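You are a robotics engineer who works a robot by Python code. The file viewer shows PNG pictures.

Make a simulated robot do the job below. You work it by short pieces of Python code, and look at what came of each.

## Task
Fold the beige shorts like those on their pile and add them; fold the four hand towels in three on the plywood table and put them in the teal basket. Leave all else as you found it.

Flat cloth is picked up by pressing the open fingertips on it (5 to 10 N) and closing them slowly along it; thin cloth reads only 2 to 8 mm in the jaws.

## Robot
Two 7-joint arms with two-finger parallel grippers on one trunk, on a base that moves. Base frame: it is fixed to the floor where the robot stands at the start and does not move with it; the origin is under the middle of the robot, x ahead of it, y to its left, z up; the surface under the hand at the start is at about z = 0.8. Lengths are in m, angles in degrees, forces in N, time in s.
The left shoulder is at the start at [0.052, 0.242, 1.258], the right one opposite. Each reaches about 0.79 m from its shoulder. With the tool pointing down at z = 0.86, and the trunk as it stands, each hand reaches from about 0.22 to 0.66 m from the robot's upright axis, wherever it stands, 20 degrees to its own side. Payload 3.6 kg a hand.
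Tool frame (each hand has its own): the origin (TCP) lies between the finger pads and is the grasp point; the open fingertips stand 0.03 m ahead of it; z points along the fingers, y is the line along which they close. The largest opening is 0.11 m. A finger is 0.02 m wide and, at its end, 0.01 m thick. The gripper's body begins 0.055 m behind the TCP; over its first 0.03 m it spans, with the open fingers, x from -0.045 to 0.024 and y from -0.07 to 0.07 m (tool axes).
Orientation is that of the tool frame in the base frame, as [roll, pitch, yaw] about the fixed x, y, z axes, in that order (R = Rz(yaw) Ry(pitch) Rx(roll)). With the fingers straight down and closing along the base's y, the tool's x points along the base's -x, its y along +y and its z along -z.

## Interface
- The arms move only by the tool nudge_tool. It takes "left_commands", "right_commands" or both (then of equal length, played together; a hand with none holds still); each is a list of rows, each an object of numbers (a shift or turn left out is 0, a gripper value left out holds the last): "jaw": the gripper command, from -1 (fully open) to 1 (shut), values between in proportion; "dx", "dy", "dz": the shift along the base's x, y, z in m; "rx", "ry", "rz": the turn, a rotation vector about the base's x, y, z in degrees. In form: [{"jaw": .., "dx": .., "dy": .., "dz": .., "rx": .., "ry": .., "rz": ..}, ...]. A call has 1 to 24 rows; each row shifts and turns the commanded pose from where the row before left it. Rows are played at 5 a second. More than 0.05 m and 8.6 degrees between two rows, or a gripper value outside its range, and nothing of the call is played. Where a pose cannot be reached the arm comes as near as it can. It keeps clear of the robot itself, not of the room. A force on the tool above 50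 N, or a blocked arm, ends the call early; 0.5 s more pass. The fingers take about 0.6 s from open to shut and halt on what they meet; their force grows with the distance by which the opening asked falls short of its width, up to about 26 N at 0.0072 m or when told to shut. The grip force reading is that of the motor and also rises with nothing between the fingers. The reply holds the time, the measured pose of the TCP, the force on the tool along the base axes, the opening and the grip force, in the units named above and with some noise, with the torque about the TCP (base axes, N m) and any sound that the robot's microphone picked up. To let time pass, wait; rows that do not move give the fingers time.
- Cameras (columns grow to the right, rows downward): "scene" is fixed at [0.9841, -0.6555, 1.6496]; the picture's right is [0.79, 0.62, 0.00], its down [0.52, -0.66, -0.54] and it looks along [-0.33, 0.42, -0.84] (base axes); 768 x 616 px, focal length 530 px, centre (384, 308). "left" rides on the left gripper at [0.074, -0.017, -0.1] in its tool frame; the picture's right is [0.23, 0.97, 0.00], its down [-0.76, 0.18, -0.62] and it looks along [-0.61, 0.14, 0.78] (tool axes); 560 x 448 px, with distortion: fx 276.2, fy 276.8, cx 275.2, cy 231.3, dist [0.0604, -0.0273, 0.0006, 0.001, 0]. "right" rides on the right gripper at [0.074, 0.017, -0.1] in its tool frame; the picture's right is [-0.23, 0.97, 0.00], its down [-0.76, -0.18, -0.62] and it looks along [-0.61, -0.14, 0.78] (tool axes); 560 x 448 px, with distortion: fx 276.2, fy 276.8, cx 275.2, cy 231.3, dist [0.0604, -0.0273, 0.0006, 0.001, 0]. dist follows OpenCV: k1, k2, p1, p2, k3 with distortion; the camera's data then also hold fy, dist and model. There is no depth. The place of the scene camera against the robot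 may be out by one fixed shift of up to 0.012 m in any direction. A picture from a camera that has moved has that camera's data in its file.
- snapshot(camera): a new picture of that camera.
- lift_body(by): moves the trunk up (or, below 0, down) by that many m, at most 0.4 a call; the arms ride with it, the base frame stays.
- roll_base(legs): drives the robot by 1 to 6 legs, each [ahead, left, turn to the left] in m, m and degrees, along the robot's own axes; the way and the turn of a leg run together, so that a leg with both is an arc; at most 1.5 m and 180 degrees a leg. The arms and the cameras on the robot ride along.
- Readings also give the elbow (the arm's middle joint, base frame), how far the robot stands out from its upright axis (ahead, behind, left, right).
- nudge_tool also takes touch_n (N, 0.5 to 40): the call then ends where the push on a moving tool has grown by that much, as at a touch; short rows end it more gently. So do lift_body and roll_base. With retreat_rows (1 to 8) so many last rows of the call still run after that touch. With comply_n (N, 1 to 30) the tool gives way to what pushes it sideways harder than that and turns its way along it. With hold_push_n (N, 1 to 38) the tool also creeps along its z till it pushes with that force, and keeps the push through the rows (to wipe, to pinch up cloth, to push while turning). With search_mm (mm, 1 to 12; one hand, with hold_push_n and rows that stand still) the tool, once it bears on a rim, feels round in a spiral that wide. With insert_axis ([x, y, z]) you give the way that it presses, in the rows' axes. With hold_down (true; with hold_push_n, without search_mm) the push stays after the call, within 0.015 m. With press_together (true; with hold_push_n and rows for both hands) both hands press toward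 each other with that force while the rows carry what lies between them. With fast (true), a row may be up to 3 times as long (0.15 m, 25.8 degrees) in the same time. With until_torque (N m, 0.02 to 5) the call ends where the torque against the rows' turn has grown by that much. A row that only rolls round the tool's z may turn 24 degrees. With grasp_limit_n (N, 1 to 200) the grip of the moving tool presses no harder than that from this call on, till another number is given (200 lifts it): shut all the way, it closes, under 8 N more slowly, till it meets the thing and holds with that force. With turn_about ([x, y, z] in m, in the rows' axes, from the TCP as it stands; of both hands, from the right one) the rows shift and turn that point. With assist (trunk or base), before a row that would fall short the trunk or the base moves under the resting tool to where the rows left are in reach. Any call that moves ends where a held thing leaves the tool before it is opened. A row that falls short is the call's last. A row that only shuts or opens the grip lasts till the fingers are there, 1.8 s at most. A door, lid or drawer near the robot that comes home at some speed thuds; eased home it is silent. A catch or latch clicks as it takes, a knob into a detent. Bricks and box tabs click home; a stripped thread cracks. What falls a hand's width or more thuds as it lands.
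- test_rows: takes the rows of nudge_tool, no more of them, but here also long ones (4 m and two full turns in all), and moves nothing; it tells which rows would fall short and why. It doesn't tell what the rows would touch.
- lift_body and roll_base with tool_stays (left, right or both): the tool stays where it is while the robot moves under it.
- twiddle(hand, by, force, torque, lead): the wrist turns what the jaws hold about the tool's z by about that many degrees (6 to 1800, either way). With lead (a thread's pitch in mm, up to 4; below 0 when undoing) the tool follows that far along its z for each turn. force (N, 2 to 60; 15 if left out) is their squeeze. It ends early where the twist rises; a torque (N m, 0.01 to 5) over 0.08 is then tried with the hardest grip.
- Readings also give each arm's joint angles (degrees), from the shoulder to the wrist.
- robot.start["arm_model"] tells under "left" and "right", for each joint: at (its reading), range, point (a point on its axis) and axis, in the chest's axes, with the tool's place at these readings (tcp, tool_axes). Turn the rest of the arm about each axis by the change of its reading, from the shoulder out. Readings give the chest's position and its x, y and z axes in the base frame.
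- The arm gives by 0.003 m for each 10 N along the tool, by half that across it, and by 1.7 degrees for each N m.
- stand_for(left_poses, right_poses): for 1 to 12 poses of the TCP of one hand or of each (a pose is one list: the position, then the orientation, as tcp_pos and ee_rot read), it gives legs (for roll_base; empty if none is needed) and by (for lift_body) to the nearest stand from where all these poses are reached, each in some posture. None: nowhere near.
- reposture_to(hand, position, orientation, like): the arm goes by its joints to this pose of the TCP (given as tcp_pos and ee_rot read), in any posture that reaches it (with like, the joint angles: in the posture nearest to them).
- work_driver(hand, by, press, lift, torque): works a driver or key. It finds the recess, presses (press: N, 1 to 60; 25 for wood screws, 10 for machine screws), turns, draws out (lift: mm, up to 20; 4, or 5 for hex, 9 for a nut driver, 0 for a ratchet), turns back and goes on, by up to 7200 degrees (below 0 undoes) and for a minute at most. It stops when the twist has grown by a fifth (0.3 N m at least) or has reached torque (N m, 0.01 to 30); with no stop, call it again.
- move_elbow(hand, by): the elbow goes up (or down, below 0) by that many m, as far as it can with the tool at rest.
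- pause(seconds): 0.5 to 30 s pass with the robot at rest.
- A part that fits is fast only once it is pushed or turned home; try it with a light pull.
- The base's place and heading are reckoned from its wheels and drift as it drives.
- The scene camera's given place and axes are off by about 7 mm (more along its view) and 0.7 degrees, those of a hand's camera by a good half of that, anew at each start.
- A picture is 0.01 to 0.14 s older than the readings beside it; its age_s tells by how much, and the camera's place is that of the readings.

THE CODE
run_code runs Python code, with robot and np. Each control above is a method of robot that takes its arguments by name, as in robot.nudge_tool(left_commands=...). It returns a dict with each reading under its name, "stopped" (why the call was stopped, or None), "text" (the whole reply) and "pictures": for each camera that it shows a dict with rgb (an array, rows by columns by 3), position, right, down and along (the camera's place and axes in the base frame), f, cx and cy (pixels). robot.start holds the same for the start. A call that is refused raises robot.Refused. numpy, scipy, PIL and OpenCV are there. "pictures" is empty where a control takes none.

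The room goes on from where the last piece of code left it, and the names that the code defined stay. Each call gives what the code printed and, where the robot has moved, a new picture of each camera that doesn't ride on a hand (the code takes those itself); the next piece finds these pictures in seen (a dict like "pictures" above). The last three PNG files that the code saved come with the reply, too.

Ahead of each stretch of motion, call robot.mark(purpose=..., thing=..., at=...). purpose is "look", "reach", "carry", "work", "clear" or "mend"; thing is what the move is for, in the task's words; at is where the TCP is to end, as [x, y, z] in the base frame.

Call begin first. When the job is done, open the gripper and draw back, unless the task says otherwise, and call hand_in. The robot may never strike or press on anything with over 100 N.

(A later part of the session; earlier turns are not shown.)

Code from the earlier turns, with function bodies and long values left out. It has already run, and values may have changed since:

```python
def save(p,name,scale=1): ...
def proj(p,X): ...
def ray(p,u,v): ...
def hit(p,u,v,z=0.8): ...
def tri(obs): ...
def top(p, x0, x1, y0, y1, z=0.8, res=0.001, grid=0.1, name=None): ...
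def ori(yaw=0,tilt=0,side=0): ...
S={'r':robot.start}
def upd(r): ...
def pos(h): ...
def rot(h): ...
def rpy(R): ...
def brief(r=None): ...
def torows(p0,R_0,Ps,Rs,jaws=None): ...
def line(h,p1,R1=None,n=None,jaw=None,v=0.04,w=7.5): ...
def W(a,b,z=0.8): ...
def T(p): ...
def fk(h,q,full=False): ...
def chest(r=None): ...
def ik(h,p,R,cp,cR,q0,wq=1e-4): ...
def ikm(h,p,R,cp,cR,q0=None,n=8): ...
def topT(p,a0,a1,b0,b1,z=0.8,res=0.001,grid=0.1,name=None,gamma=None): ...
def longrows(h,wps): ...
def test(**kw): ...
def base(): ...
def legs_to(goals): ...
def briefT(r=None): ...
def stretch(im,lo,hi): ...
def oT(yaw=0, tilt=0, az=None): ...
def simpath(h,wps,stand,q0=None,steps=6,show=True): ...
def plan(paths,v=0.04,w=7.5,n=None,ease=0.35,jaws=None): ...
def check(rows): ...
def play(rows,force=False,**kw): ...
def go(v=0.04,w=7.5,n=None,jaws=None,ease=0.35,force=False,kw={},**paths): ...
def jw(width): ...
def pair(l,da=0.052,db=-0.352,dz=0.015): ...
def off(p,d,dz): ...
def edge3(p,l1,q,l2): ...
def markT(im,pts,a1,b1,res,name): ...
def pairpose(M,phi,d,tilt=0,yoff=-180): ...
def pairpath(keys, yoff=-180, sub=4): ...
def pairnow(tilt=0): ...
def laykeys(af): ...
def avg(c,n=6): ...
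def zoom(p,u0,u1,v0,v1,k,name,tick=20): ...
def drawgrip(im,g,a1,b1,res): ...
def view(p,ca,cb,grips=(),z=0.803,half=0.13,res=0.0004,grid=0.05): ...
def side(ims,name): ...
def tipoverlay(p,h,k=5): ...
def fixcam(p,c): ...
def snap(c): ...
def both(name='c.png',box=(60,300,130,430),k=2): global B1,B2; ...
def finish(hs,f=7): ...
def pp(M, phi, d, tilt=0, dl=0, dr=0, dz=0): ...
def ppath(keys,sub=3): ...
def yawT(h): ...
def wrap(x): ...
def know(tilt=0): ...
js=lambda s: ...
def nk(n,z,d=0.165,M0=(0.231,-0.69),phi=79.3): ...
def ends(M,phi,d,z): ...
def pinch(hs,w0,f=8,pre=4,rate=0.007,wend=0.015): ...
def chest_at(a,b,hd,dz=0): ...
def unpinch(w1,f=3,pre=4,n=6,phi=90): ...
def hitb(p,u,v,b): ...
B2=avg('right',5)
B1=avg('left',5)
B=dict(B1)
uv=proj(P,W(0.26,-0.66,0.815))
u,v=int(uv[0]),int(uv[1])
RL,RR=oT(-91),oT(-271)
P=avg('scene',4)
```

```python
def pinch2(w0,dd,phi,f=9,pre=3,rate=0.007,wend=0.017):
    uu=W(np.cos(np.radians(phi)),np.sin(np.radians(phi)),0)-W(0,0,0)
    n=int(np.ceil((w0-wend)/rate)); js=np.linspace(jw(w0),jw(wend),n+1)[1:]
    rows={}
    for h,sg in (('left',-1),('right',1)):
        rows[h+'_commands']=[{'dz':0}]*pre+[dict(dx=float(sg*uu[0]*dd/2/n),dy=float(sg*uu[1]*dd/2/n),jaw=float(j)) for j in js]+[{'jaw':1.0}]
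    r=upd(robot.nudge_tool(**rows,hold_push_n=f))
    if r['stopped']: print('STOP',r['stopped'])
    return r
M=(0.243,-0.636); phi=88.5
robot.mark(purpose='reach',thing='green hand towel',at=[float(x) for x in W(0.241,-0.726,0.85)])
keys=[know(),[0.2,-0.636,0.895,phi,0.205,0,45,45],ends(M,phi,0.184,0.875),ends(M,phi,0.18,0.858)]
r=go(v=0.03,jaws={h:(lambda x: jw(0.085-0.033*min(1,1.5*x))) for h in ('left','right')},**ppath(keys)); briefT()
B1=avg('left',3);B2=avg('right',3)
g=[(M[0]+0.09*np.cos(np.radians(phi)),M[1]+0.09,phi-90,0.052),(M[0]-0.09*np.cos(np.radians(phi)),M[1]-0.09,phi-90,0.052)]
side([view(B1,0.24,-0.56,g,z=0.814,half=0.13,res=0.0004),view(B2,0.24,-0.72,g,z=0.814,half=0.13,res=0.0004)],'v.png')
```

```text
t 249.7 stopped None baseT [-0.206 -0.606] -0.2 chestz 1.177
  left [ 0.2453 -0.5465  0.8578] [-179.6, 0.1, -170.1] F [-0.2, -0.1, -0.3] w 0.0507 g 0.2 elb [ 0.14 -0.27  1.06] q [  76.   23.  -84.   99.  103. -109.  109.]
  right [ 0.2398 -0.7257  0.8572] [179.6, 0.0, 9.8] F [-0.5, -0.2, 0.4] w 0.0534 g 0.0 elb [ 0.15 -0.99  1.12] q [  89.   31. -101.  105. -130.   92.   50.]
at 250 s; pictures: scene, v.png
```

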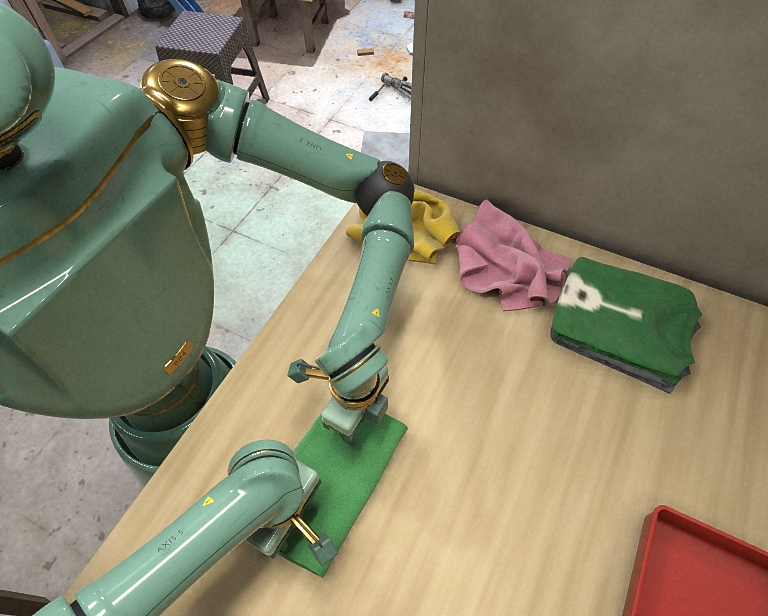

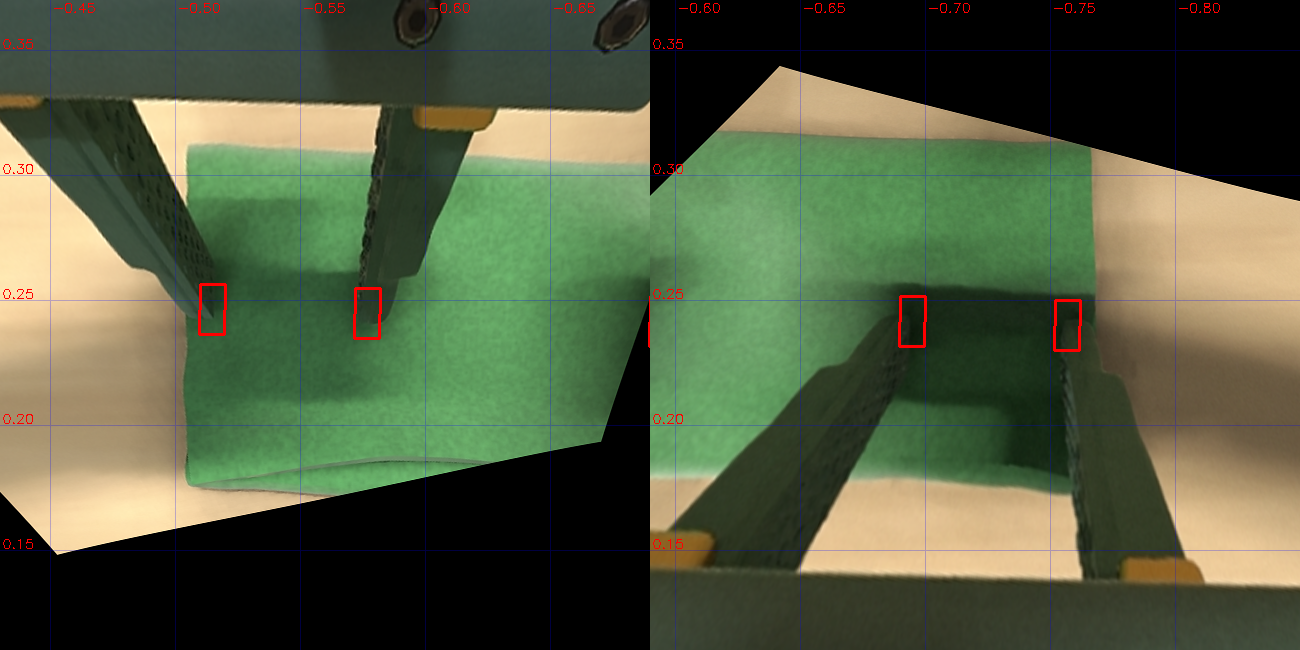

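```python
robot.mark(purpose='reach',thing='green hand towel',at=[float(x) for x in W(0.241,-0.712,0.84)])
M=(0.243,-0.635)
r=go(v=0.012,**ppath([know(),ends(M,phi,0.178,0.845)],sub=1)); briefT()
r=pinch2(0.052,0.029,phi); briefT()
both('c.png',box=(60,300,130,430),k=2)
```

```text
t 250.8 stopped None baseT [-0.206 -0.606] -0.2 chestz 1.1768
  left [ 0.2456 -0.546   0.8449] [179.9, 0.0, -170.4] F [0.1, 0.0, 0.4] w 0.0507 g 0.1 elb [ 0.14 -0.28  1.05] q [  75.   22.  -85.   98.  102. -108.  108.]
  right [ 0.2411 -0.7239  0.8453] [-179.9, -0.2, 9.8] F [-0.4, -0.3, 0.4] w 0.0503 g 0.0 elb [ 0.14 -0.99  1.11] q [  88.   31. -101.  104. -131.   90.   51.]
t 253.6 stopped None baseT [-0.206 -0.606] -0.2 chestz 1.1773
  left [ 0.2448 -0.5611  0.8413] [179.9, 0.3, -170.6] F [0.5, 0.3, 12.4] w 0.0146 g 25.8 elb [ 0.15 -0.29  1.05] q [  74.   20.  -85.   96.  101. -108.  108.]
  right [ 0.2415 -0.71    0.8394] [-179.8, 0.0, 9.7] F [-0.9, -1.9, 10.4] w 0.0116 g 26.3 elb [ 0.15 -0.97  1.11] q [  87.   28. -101.  102. -131.   90.   51.]
at 254 s; pictures: scene, c.png
```

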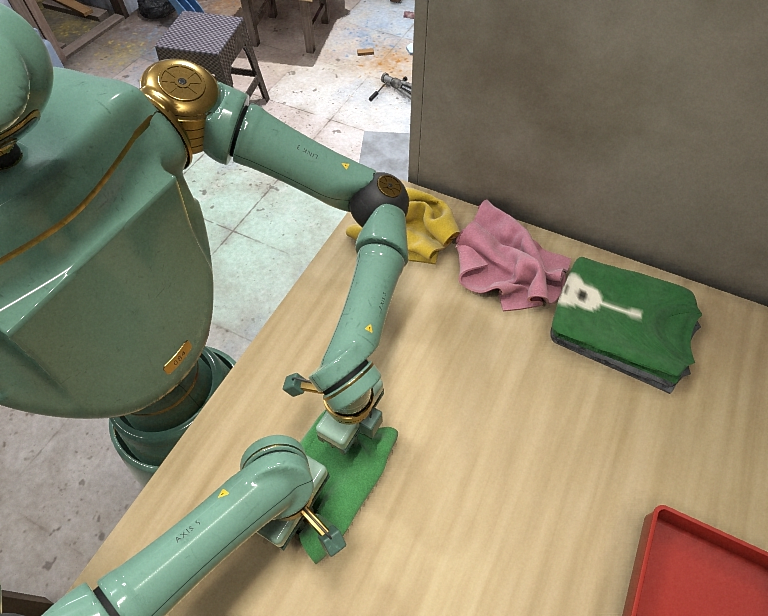

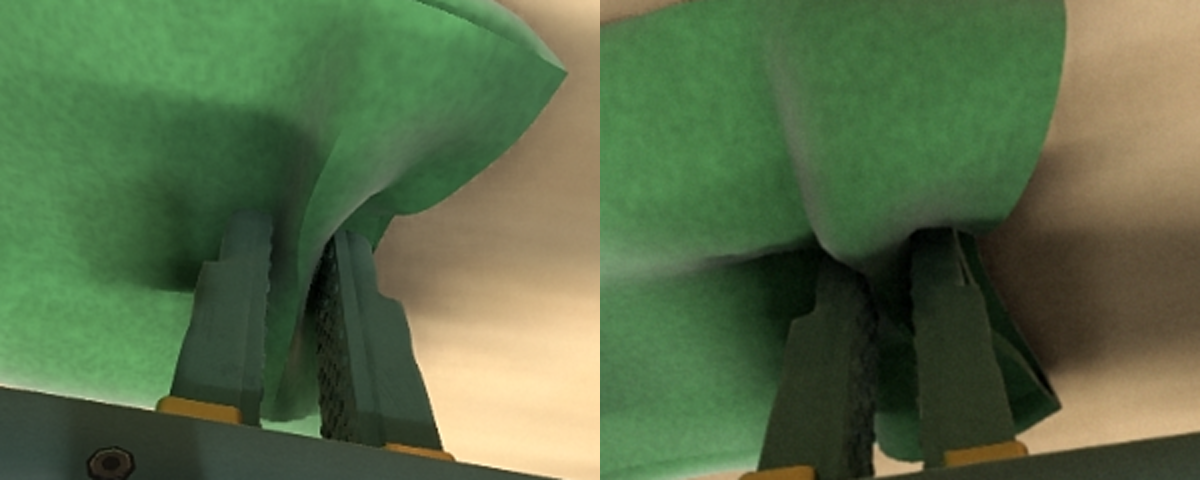

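```python
robot.mark(purpose='carry',thing='green hand towel',at=[float(x) for x in W(0.161,-1.292,0.87)])
keys=[know(),ends((0.244,-0.64),89,0.149,0.89),ends((0.248,-0.70),95,0.149,0.96),ends((0.25,-0.806),105,0.149,0.99)]
r=go(v=0.03,**ppath(keys)); briefT()
both('c.png',box=(0,448,0,560),k=1)
```

```text
t 255.9 stopped None baseT [-0.206 -0.606] -0.2 chestz 1.1769
  left [ 0.2315 -0.7343  0.9853] [179.8, -0.5, -154.0] F [1.3, -2.0, -0.5] w 0.0125 g 24.3 elb [ 0.17 -0.45  1.17] q [  97.  -10.  -87.   73.  125. -113.  135.]
  right [ 0.2696 -0.8783  0.9857] [-179.9, 0.0, 25.7] F [-1.3, 1.2, -0.1] w 0.0108 g 24.1 elb [ 0.07 -1.09  1.2 ] q [ 108.   54. -102.  108. -118.  102.    6.]
at 256 s; pictures: scene, c.png
```

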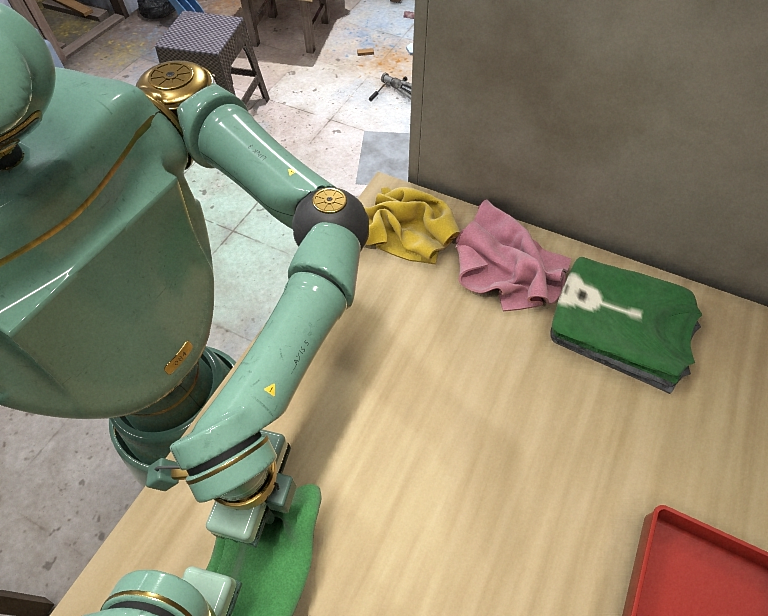

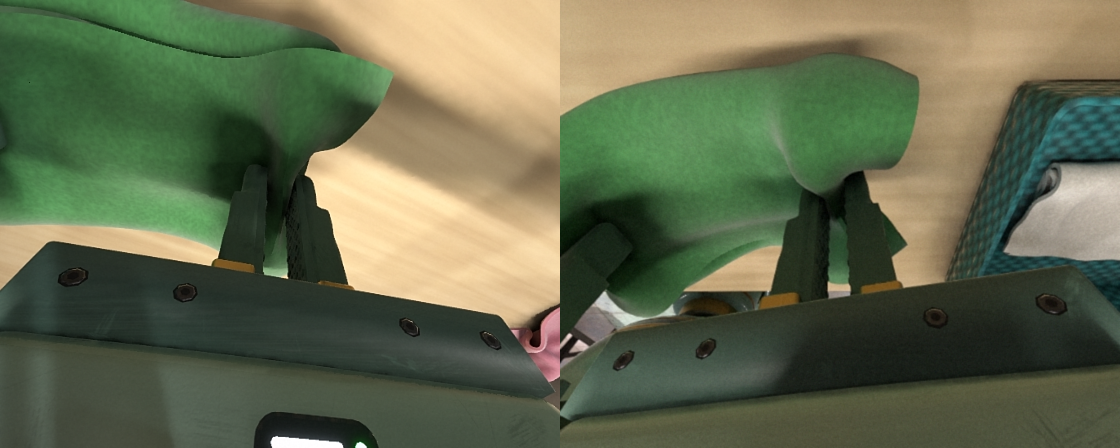

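```python
r=upd(robot.roll_base(legs=legs_to([(-0.205,-0.90,-15)]))); briefT(); print(know())
B1=avg('left',3);B2=avg('right',3)
side([B1['rgb'],B2['rgb']],'c.png')
side([topT(B1,-0.02,0.36,-1.45,-0.98,z=0.825,res=0.0008,grid=0.05),topT(B2,-0.02,0.36,-1.45,-0.98,z=0.825,res=0.0008,grid=0.05)],'v.png')
```

```text
t 258.4 stopped None baseT [-0.205 -0.911] -15.2 chestz 1.177
  left [ 0.1869 -1.1438  0.9847] [-180.0, -0.1, -168.2] F [0.3, -1.1, -0.8] w 0.0125 g 24.2 elb [ 0.2  -0.86  1.17] q [  97.  -10.  -88.   74.  124. -112.  136.]
  right [ 0.1866 -1.2916  0.986 ] [180.0, 0.1, 11.4] F [-0.7, 1.4, -0.2] w 0.0108 g 24.2 elb [-0.06 -1.45  1.2 ] q [ 108.   54. -102.  108. -118.  102.    6.]
[np.float64(0.18673494139952315), np.float64(-1.2177114658902233), np.float64(0.98535), np.float64(89.87433635325709), np.float64(0.14785320422635412), 0, np.float64(90.72566364674293), np.float64(90.3256636467429), np.float64(-0.0012999999999999678)]
at 258 s; pictures: scene, c.png, v.png
```

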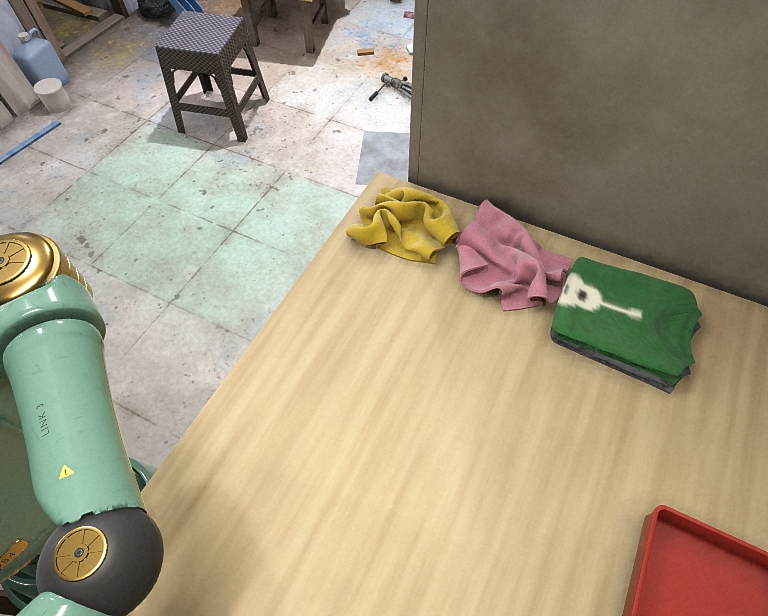

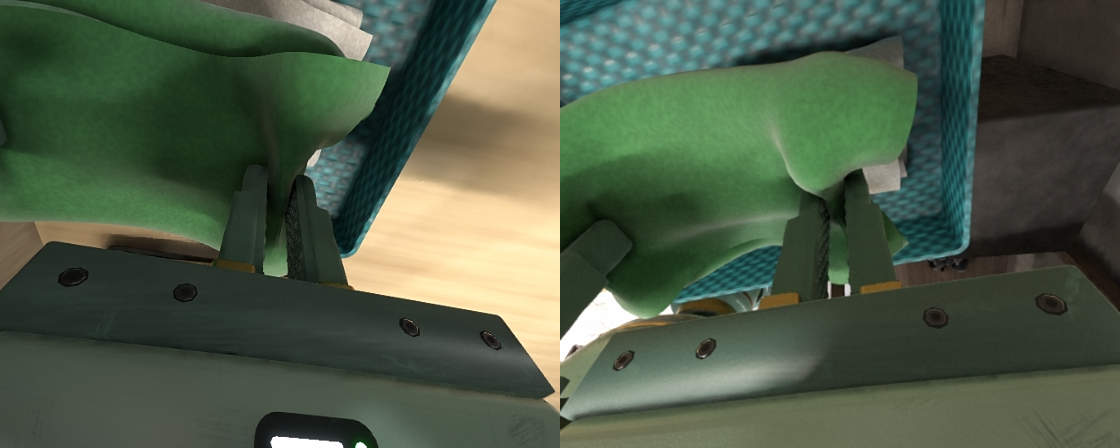

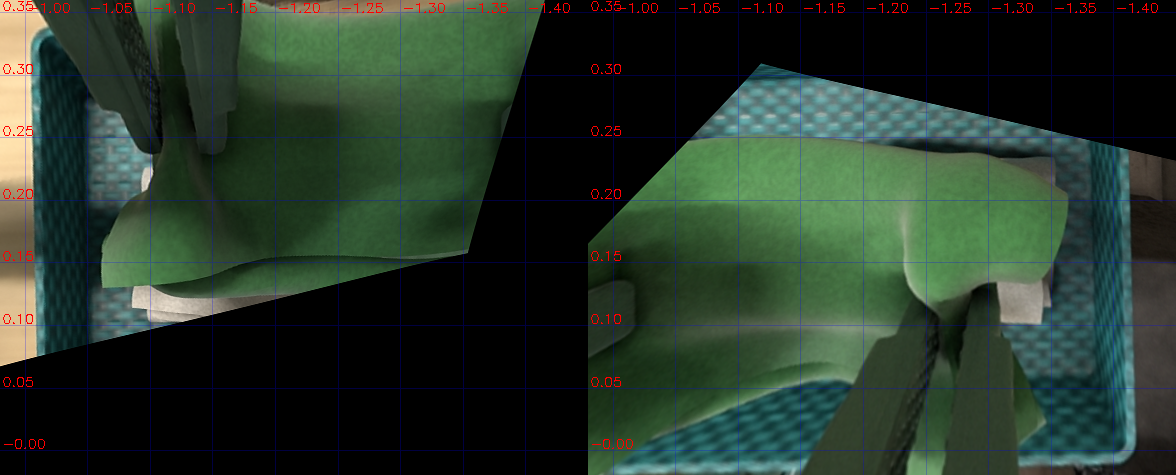

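```python
robot.mark(purpose='carry',thing='green hand towel',at=[float(x) for x in W(0.168,-1.294,0.862)])
keys=[know(),ends((0.165,-1.219),90,0.149,0.935),ends((0.160,-1.22),90,0.149,0.895)]
r=go(v=0.025,**ppath(keys)); briefT()
B1=avg('left',3);B2=avg('right',3)
side([B1['rgb'],B2['rgb']],'c.png')
```

```text
t 259.9 stopped None baseT [-0.205 -0.91 ] -15.2 chestz 1.177
  left [ 0.1598 -1.1457  0.8948] [-180.0, -0.2, -168.4] F [0.6, -2.0, -0.4] w 0.0125 g 23.7 elb [ 0.19 -0.86  1.11] q [  87.  -11.  -93.   75.  112. -104.  135.]
  right [ 0.1599 -1.2946  0.8948] [-179.8, 0.2, 11.7] F [-0.9, 2.0, -0.2] w 0.0108 g 23.7 elb [-0.07 -1.45  1.16] q [  97.   57. -104.  111. -124.   90.   13.]
at 260 s; pictures: scene, c.png
```

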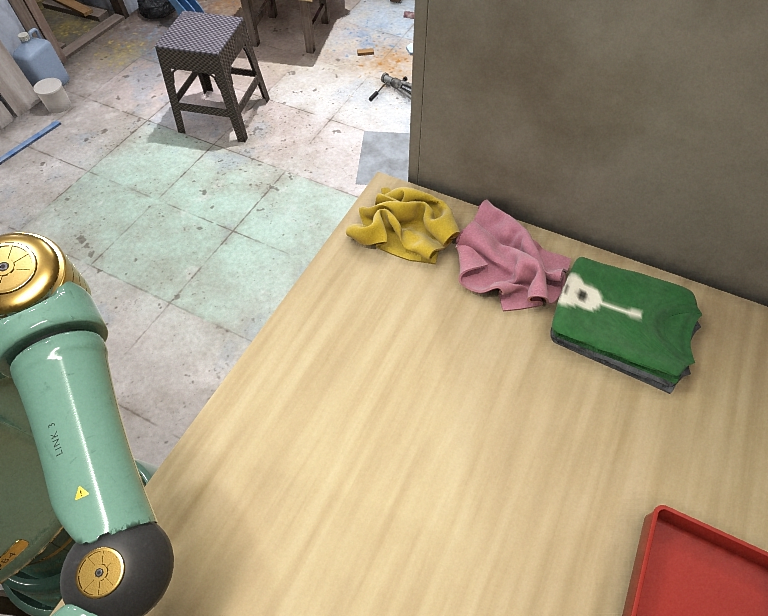

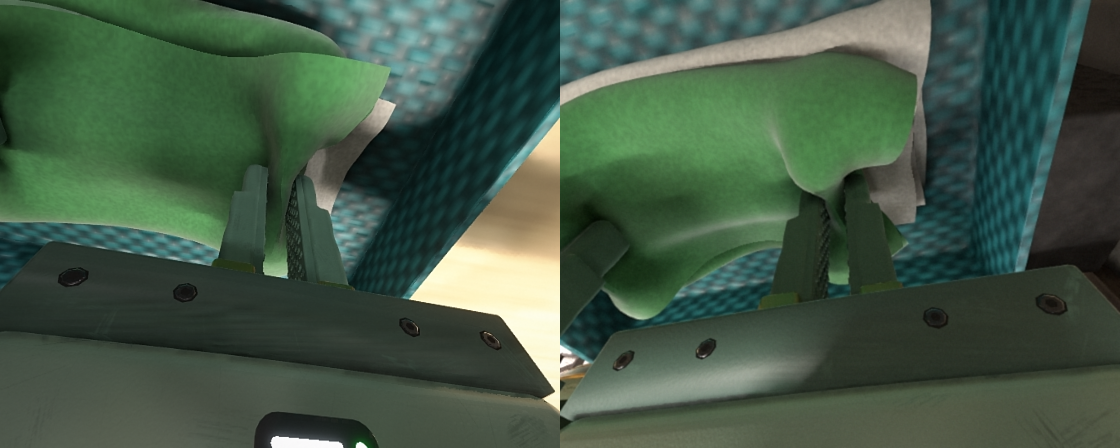

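```python
r=go(v=0.012,**ppath([know(),ends((0.169,-1.22),90,0.149,0.866)],sub=1)); briefT()
robot.mark(purpose='clear',thing='green hand towel',at=[float(x) for x in W(0.169,-1.31,1.0)])
r=unpinch(0.05,f=3,pre=3,n=6,phi=90); briefT()
both('c0.png',box=(0,448,0,560),k=1)
k=know()
r=go(v=0.035,**ppath([k,ends((0.169,-1.22),90,k[4],0.92),ends((0.175,-1.215),90,k[4]+0.005,0.99)])); briefT()
B1=avg('left',3);B2=avg('right',3)
side([B1['rgb'],B2['rgb']],'c.png')
side([topT(B1,-0.02,0.36,-1.45,-0.98,z=0.835,res=0.0008,grid=0.05),topT(B2,-0.02,0.36,-1.45,-0.98,z=0.835,res=0.0008,grid=0.05)],'v.png')
```

```text
t 260.9 stopped None baseT [-0.205 -0.91 ] -15.2 chestz 1.177
  left [ 0.1682 -1.1453  0.8668] [-179.9, 0.3, -168.9] F [0.5, -2.2, 0.6] w 0.0125 g 23.6 elb [ 0.19 -0.86  1.09] q [  84.  -11.  -94.   72.  107. -101.  131.]
  right [ 0.1681 -1.2945  0.8662] [179.9, -0.4, 11.0] F [-0.8, 1.6, 1.1] w 0.0106 g 23.7 elb [-0.06 -1.45  1.14] q [  93.   55. -104.  108. -125.   86.   15.]
t 263.1 stopped None baseT [-0.205 -0.91 ] -15.2 chestz 1.177
  left [ 0.1692 -1.1271  0.8614] [-179.9, 0.1, -169.4] F [0.6, -2.1, 0.5] w 0.0507 g 1.1 elb [ 0.2  -0.84  1.09] q [  84.   -8.  -95.   77.  107. -101.  132.]
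  right [ 0.1691 -1.3137  0.8634] [-179.9, -0.3, 10.9] F [-1.2, 1.4, 0.6] w 0.0498 g 0.8 elb [-0.07 -1.45  1.14] q [  92.   57. -104.  106. -124.   86.   11.]
t 264.6 stopped None baseT [-0.205 -0.91 ] -15.2 chestz 1.1769
  left [ 0.1748 -1.1184  0.9898] [179.9, 0.0, -168.4] F [0.3, -0.2, -0.6] w 0.0505 g 0.0 elb [ 0.21 -0.83  1.18] q [ 100.   -5.  -90.   84.  126. -110.  140.]
  right [ 0.1748 -1.3107  0.9901] [179.9, 0.1, 10.8] F [-0.6, -0.2, 0.2] w 0.0496 g 0.1 elb [-0.08 -1.45  1.2 ] q [ 108.   58. -100.  109. -119.  104.    3.]
at 265 s; pictures: scene, c0.png, c.png, v.png
```

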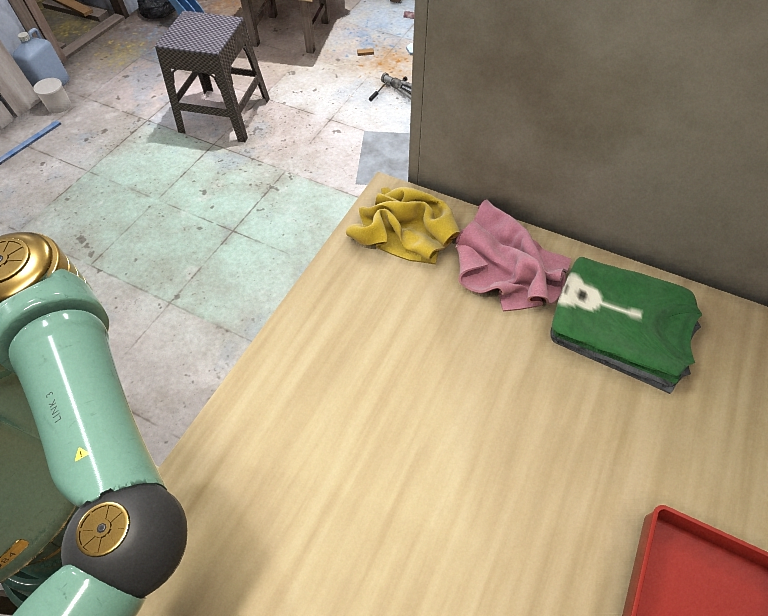

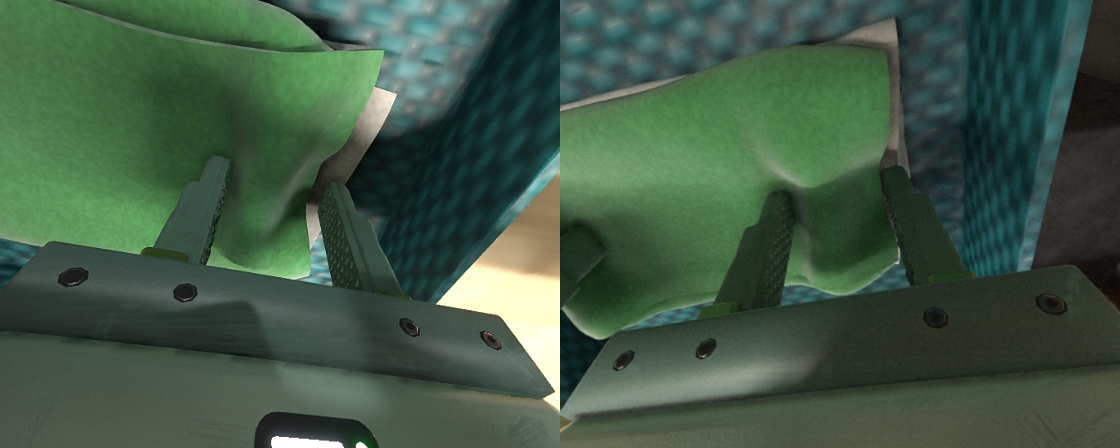

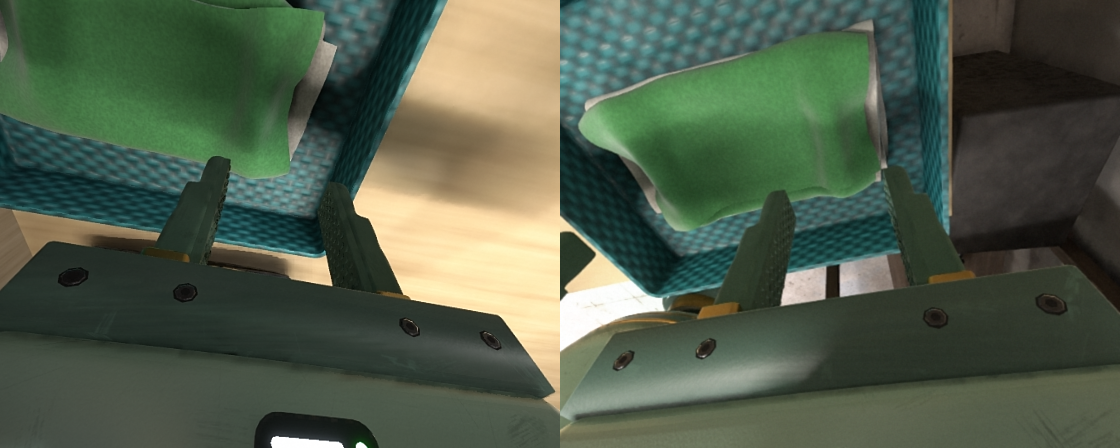

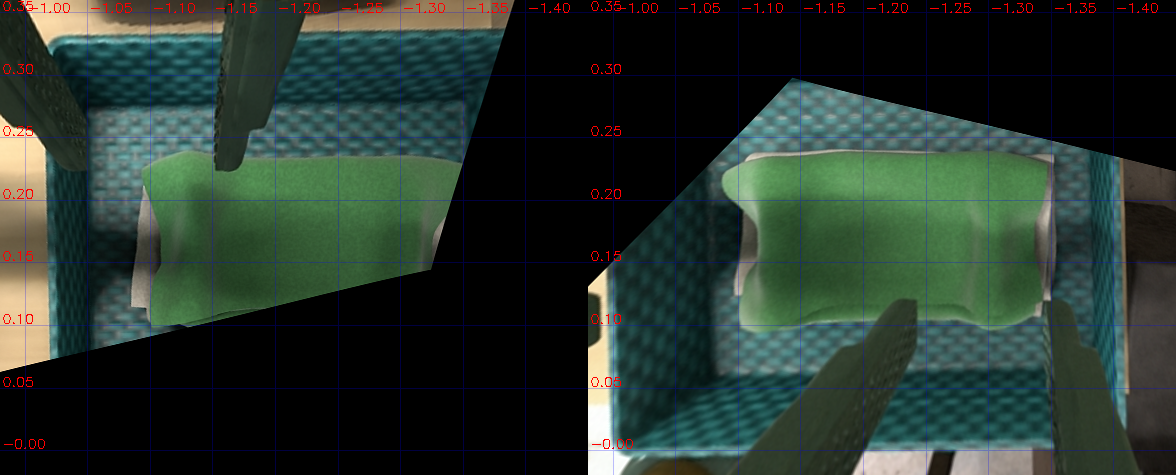

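```python
P=avg('scene',10); PS=P
zoom(P,335,475,170,280,8,'y.png',tick=10)
zoom(P,445,590,190,320,8,'p.png',tick=10)
topT(P,-0.05,0.55,-0.32,0.1,z=0.81,name='top.png',res=0.0006,grid=0.05)
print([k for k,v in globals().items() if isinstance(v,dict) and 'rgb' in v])
print(T(P['position']))
```

```text
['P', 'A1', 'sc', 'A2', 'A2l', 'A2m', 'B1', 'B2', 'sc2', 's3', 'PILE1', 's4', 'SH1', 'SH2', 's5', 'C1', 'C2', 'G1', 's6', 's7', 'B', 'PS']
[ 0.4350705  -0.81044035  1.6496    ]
at 265 s; pictures: y.png, p.png, top.png
```

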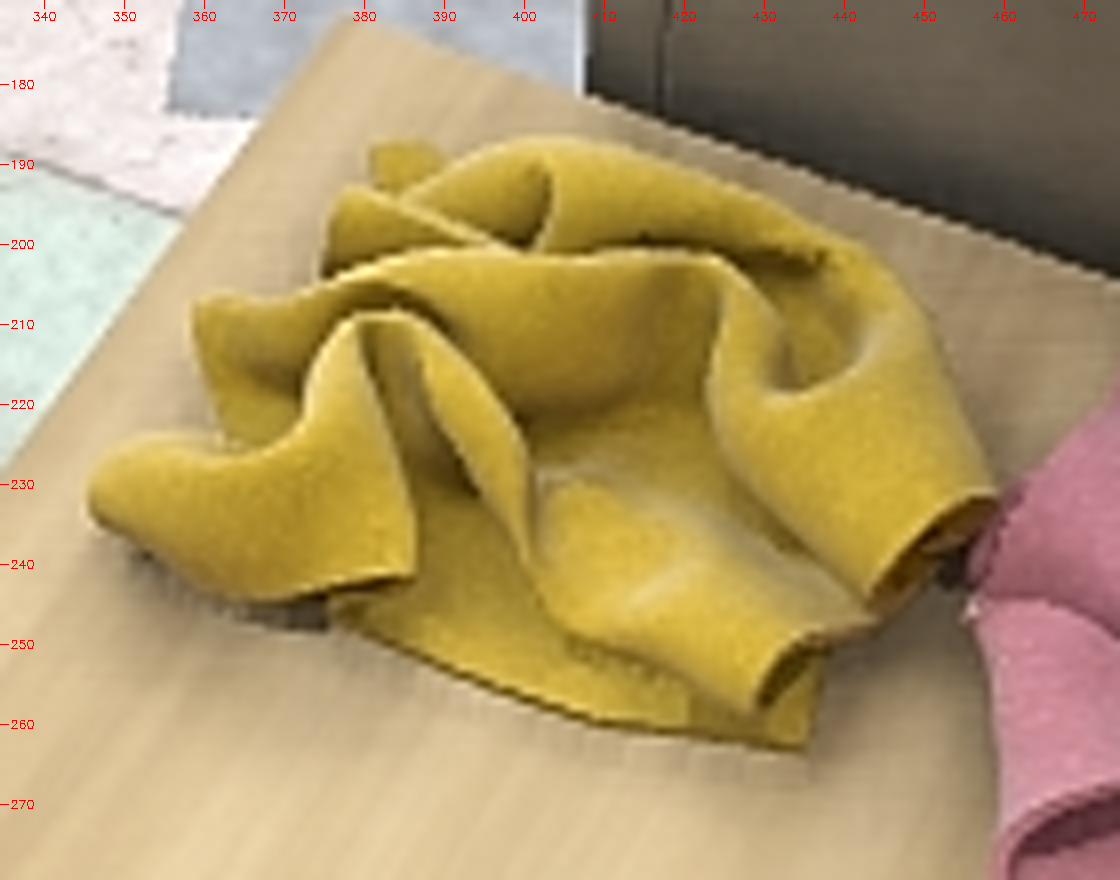

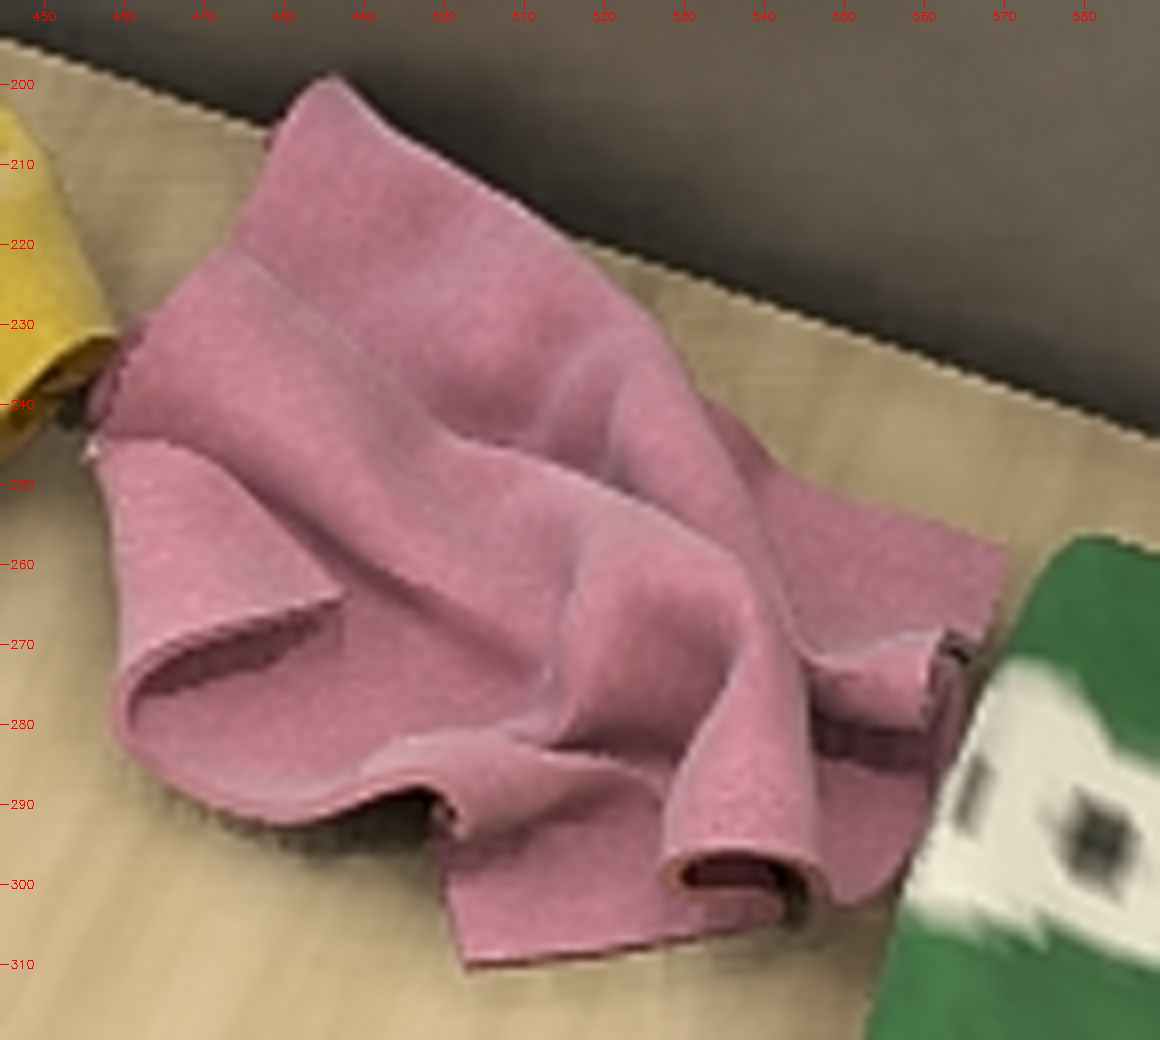

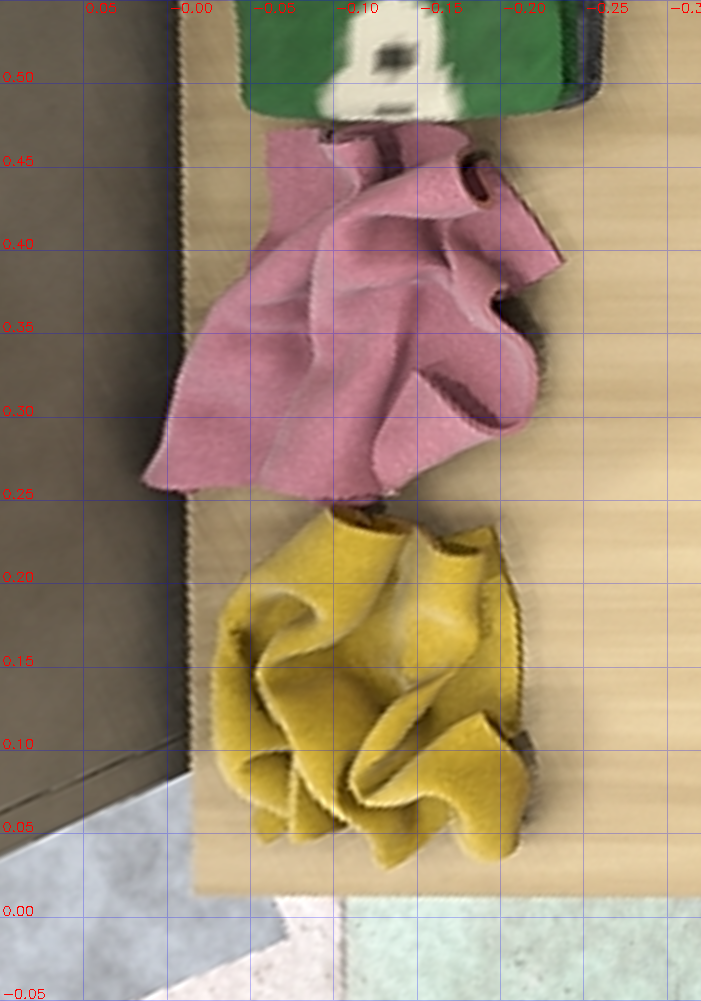

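```python
print(S['r']['text'][:1800])
for st in [(-0.24,-0.42,30),(-0.23,-0.44,25)]:
    print(st)
    simpath('left',[(W(0.12,-0.25,0.97),oT(-80)),(W(0.09,-0.18,0.92),oT(-170)),(W(0.09,-0.178,0.85),oT(-170)),(W(0.0,-0.2,0.95),oT(-60))],st)
    simpath('right',[(W(0.27,-0.33,0.97),oT(-175)),(W(0.2,-0.165,0.9),oT(-175)),(W(0.2,-0.165,0.835),oT(-175))],st)
```

```text
time: 264.6
left_tcp_pos: [0.7887, -1.0081, 0.9898]
left_ee_rot: [179.9, 0.0, -168.4]
left_force: [0.3, -0.2, -0.6]
left_ft_torque: [0.03, 0.04, 0.01]
left_width: 0.0505
left_grasp_force: 0.0
left_joint angles: [100.0, -5.3, -90.0, 83.5, 126.4, -109.7, 139.6]
left_elbow: [0.772, -0.719, 1.1801]
right_tcp_pos: [0.8261, -1.1968, 0.9901]
right_ee_rot: [179.9, 0.1, 10.8]
right_force: [-0.6, -0.2, 0.2]
right_ft_torque: [0.02, -0.07, 0.0]
right_width: 0.0496
right_grasp_force: 0.1
right_joint angles: [108.0, 58.2, -100.3, 109.1, -119.1, 104.2, 3.1]
right_elbow: [0.608, -1.3851, 1.199]
left joints allow a turn about the tool's z of: [340.0, -70.0]
right joints allow a turn about the tool's z of: [190.0, -180.0]
trunk travel left (down, up): [-0.29, 0.473]
robot x, y, heading: [0.3753, -0.8779, -4.0]
stands out: [0.57, 0.32, 0.3, 0.56]
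chest position: [0.4336, -0.8816, 1.1769]
chest axes: [[0.9855, -0.064, -0.157], [0.0649, 0.9979, 0.0003], [0.1567, -0.0104, 0.9876]]
(-0.24, -0.42, 30)
left [ 0.12 -0.25  0.97] err 0.000/0.000 [  79.    6.  -72.  103.  127. -141.   36.] elb [-0.03 -0.02  1.07] wr [ 0.12 -0.25  1.16]
left [ 0.09 -0.18  0.92] err 0.000/0.000 [  60.   15.  -59.  112.  131. -163.  -49.] elb [-0.1  -0.    0.99] wr [ 0.09 -0.18  1.11]
left [ 0.09 -0.18  0.85] err 0.000/0.000 [  43.   10.  -51.  107.  110. -163.  -64.] elb [-0.14 -0.05  0.93] wr [ 0.09 -0.18  1.04]
left [ 0.   -0.2   0.95] err 0.000/0.000 [  80.   26.  -80.  133.  125. -129.   60.] elb [-0.11  0.06  1.08] wr [-0.   -0.2   1.14]
right [ 0.27 -0.33  0.97] err 0.000/0.000 [  99.   40.  -93.  105. -124.  106.   56.] elb [ 0.26 -0.62  1.17] wr [ 0.27 -0.33  1.16]
right [ 0.2  -0.16  0.9 ] err 0.000/0.000 [  91.    8.  -95.   79. -127.   99.   66.] elb [ 0.23 -0.45  1.13] wr [ 0.2  -0.17  1.09]
right [ 0.2  -0.16  0.84] err 0.000/0.000 [  88.    6. -102.   74. -123.   88.   69.] elb [ 0.22 -0.44  1.11] wr [ 0.2  -0.17  1.02]
(-0.23, -0.44, 25)
left [ 0.12 -0.25  0.97] err 0.000/0.000 [  78.   16.  -71.  112.  129. -140.   39.] elb [-0.02 -0.01  1.07] wr [ 0.12 -0.25  1.16]
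left [ 0.09 -0.18  0.92] err 0.000/0.000 [  57.   24.  -55.  119.  134. -163.  -46.] elb [-0.1   0.01  0.99] wr [ 0.09 -0.18  1.11]
left [ 0.09 -0.18  0.85] err 0.000/0.000 [  40.   19.  -47.  115.  113. -163.  -62.] elb [-0.14 -0.04  0.93] wr [ 0.09 -0.18  1.04]
left [ 0.   -0.2   0.95] err 0.000/0.000 [  77.   36.  -76.  140.  126. -130.   62.] elb [-0.1   0.06  1.08] wr [-0.   -0.2   1.14]
right [ 0.27 -0.33  0.97] err 0.000/0.000 [  99.   29.  -92.   97. -124.  106.   55.] elb [ 0.26 -0.62  1.17] wr [ 0.27 -0.33  1.16]
right [ 0.2  -0.16  0.9 ] err 0.000/0.000 [  91.   -4.  -95.   67. -126.  100.   60.] elb [ 0.2  -0.45  1.13] wr [ 0.2  -0.17  1.09]
right [ 0.2  -0.16  0.84] err 0.000/0.000 [  87.   -6. -103.   60. -121.   89.   63.] elb [ 0.19 -0.44  1.1 ] wr [ 0.2  -0.17  1.02]
at 265 s; pictures: none, as the robot has not moved
```

```python
robot.mark(purpose='reach',thing='yellow hand towel',at=[float(x) for x in W(0.09,-0.18,0.86)])
r=upd(robot.roll_base(legs=legs_to([(-0.25,-0.72,0),(-0.245,-0.43,28)]))); briefT()
C1=avg('left',3);C2=avg('right',3)
print(test(left=[(W(0.075,-0.20,0.93),oT(-9))],right=[(W(0.28,-0.23,0.94),oT(-185))]))
P=avg('scene',4)
side([C1['rgb'],C2['rgb']],'c.png')
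```

```text
t 268.2 stopped None baseT [-0.245 -0.434] 28.0 chestz 1.1772
  left [ 0.1739 -0.3266  0.99  ] [179.9, 0.0, -125.3] F [0.5, -0.2, -0.6] w 0.0505 g 0.0 elb [ 0.01 -0.09  1.18] q [ 100.   -5.  -90.   83.  126. -110.  140.]
  right [ 0.3051 -0.4673  0.9896] [179.8, 0.2, 53.9] F [-0.3, -0.2, 0.3] w 0.0496 g 0.2 elb [ 0.22 -0.74  1.2 ] q [ 108.   58. -100.  109. -119.  104.    3.]
every row is in reach
at 268 s; pictures: scene, c.png
```

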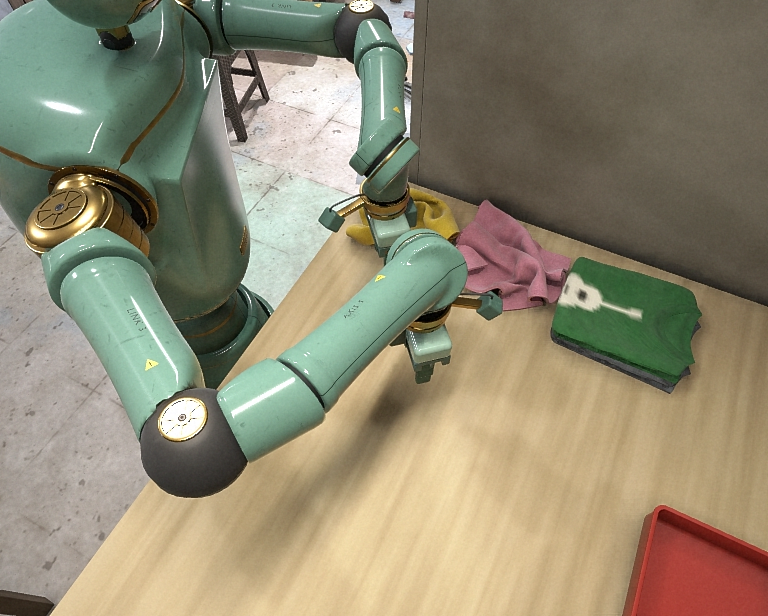

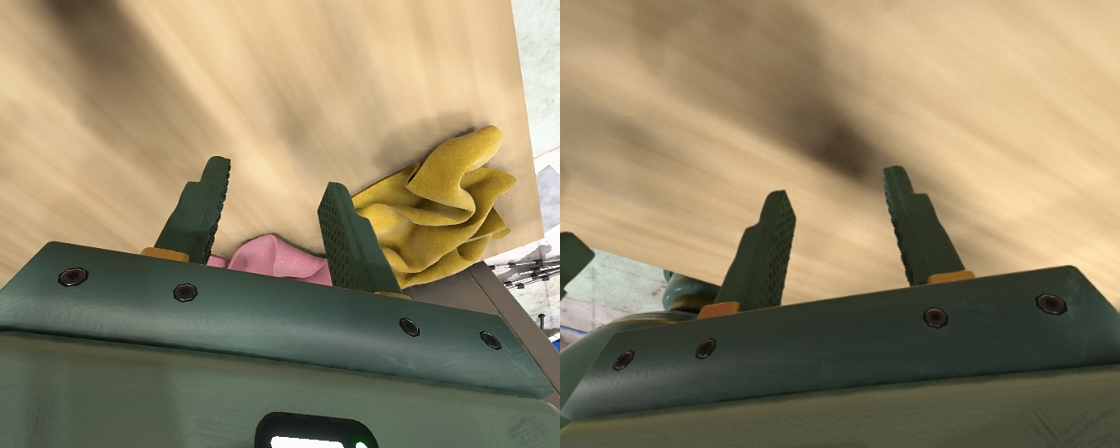

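```python
r=go(v=0.035,left=[(W(0.075,-0.195,0.935),oT(-9))],right=[(W(0.275,-0.235,0.945),oT(-185))]); briefT()
B1=avg('left',4);B2=avg('right',4)
side([B1['rgb'],B2['rgb']],'c.png')
zoom(B1,160,440,30,290,4,'z1.png')
zoom(B2,200,500,80,310,4,'z2.png')
```

```text
t 271.1 stopped None baseT [-0.245 -0.434] 28.0 chestz 1.178
  left [ 0.0754 -0.1961  0.9345] [179.9, 0.1, -178.0] F [0.4, -0.2, -0.5] w 0.0505 g 0.0 elb [-0.09  0.04  1.1 ] q [  84.   25.  -84.  116.  117. -118.   92.]
  right [ 0.2751 -0.2351  0.9445] [-179.8, 0.1, 6.3] F [-0.3, -0.3, 0.3] w 0.0496 g 0.2 elb [ 0.23 -0.52  1.16] q [  95.   17.  -92.   76. -125.  104.   60.]
at 271 s; pictures: scene, c.png, z1.png, z2.png
```

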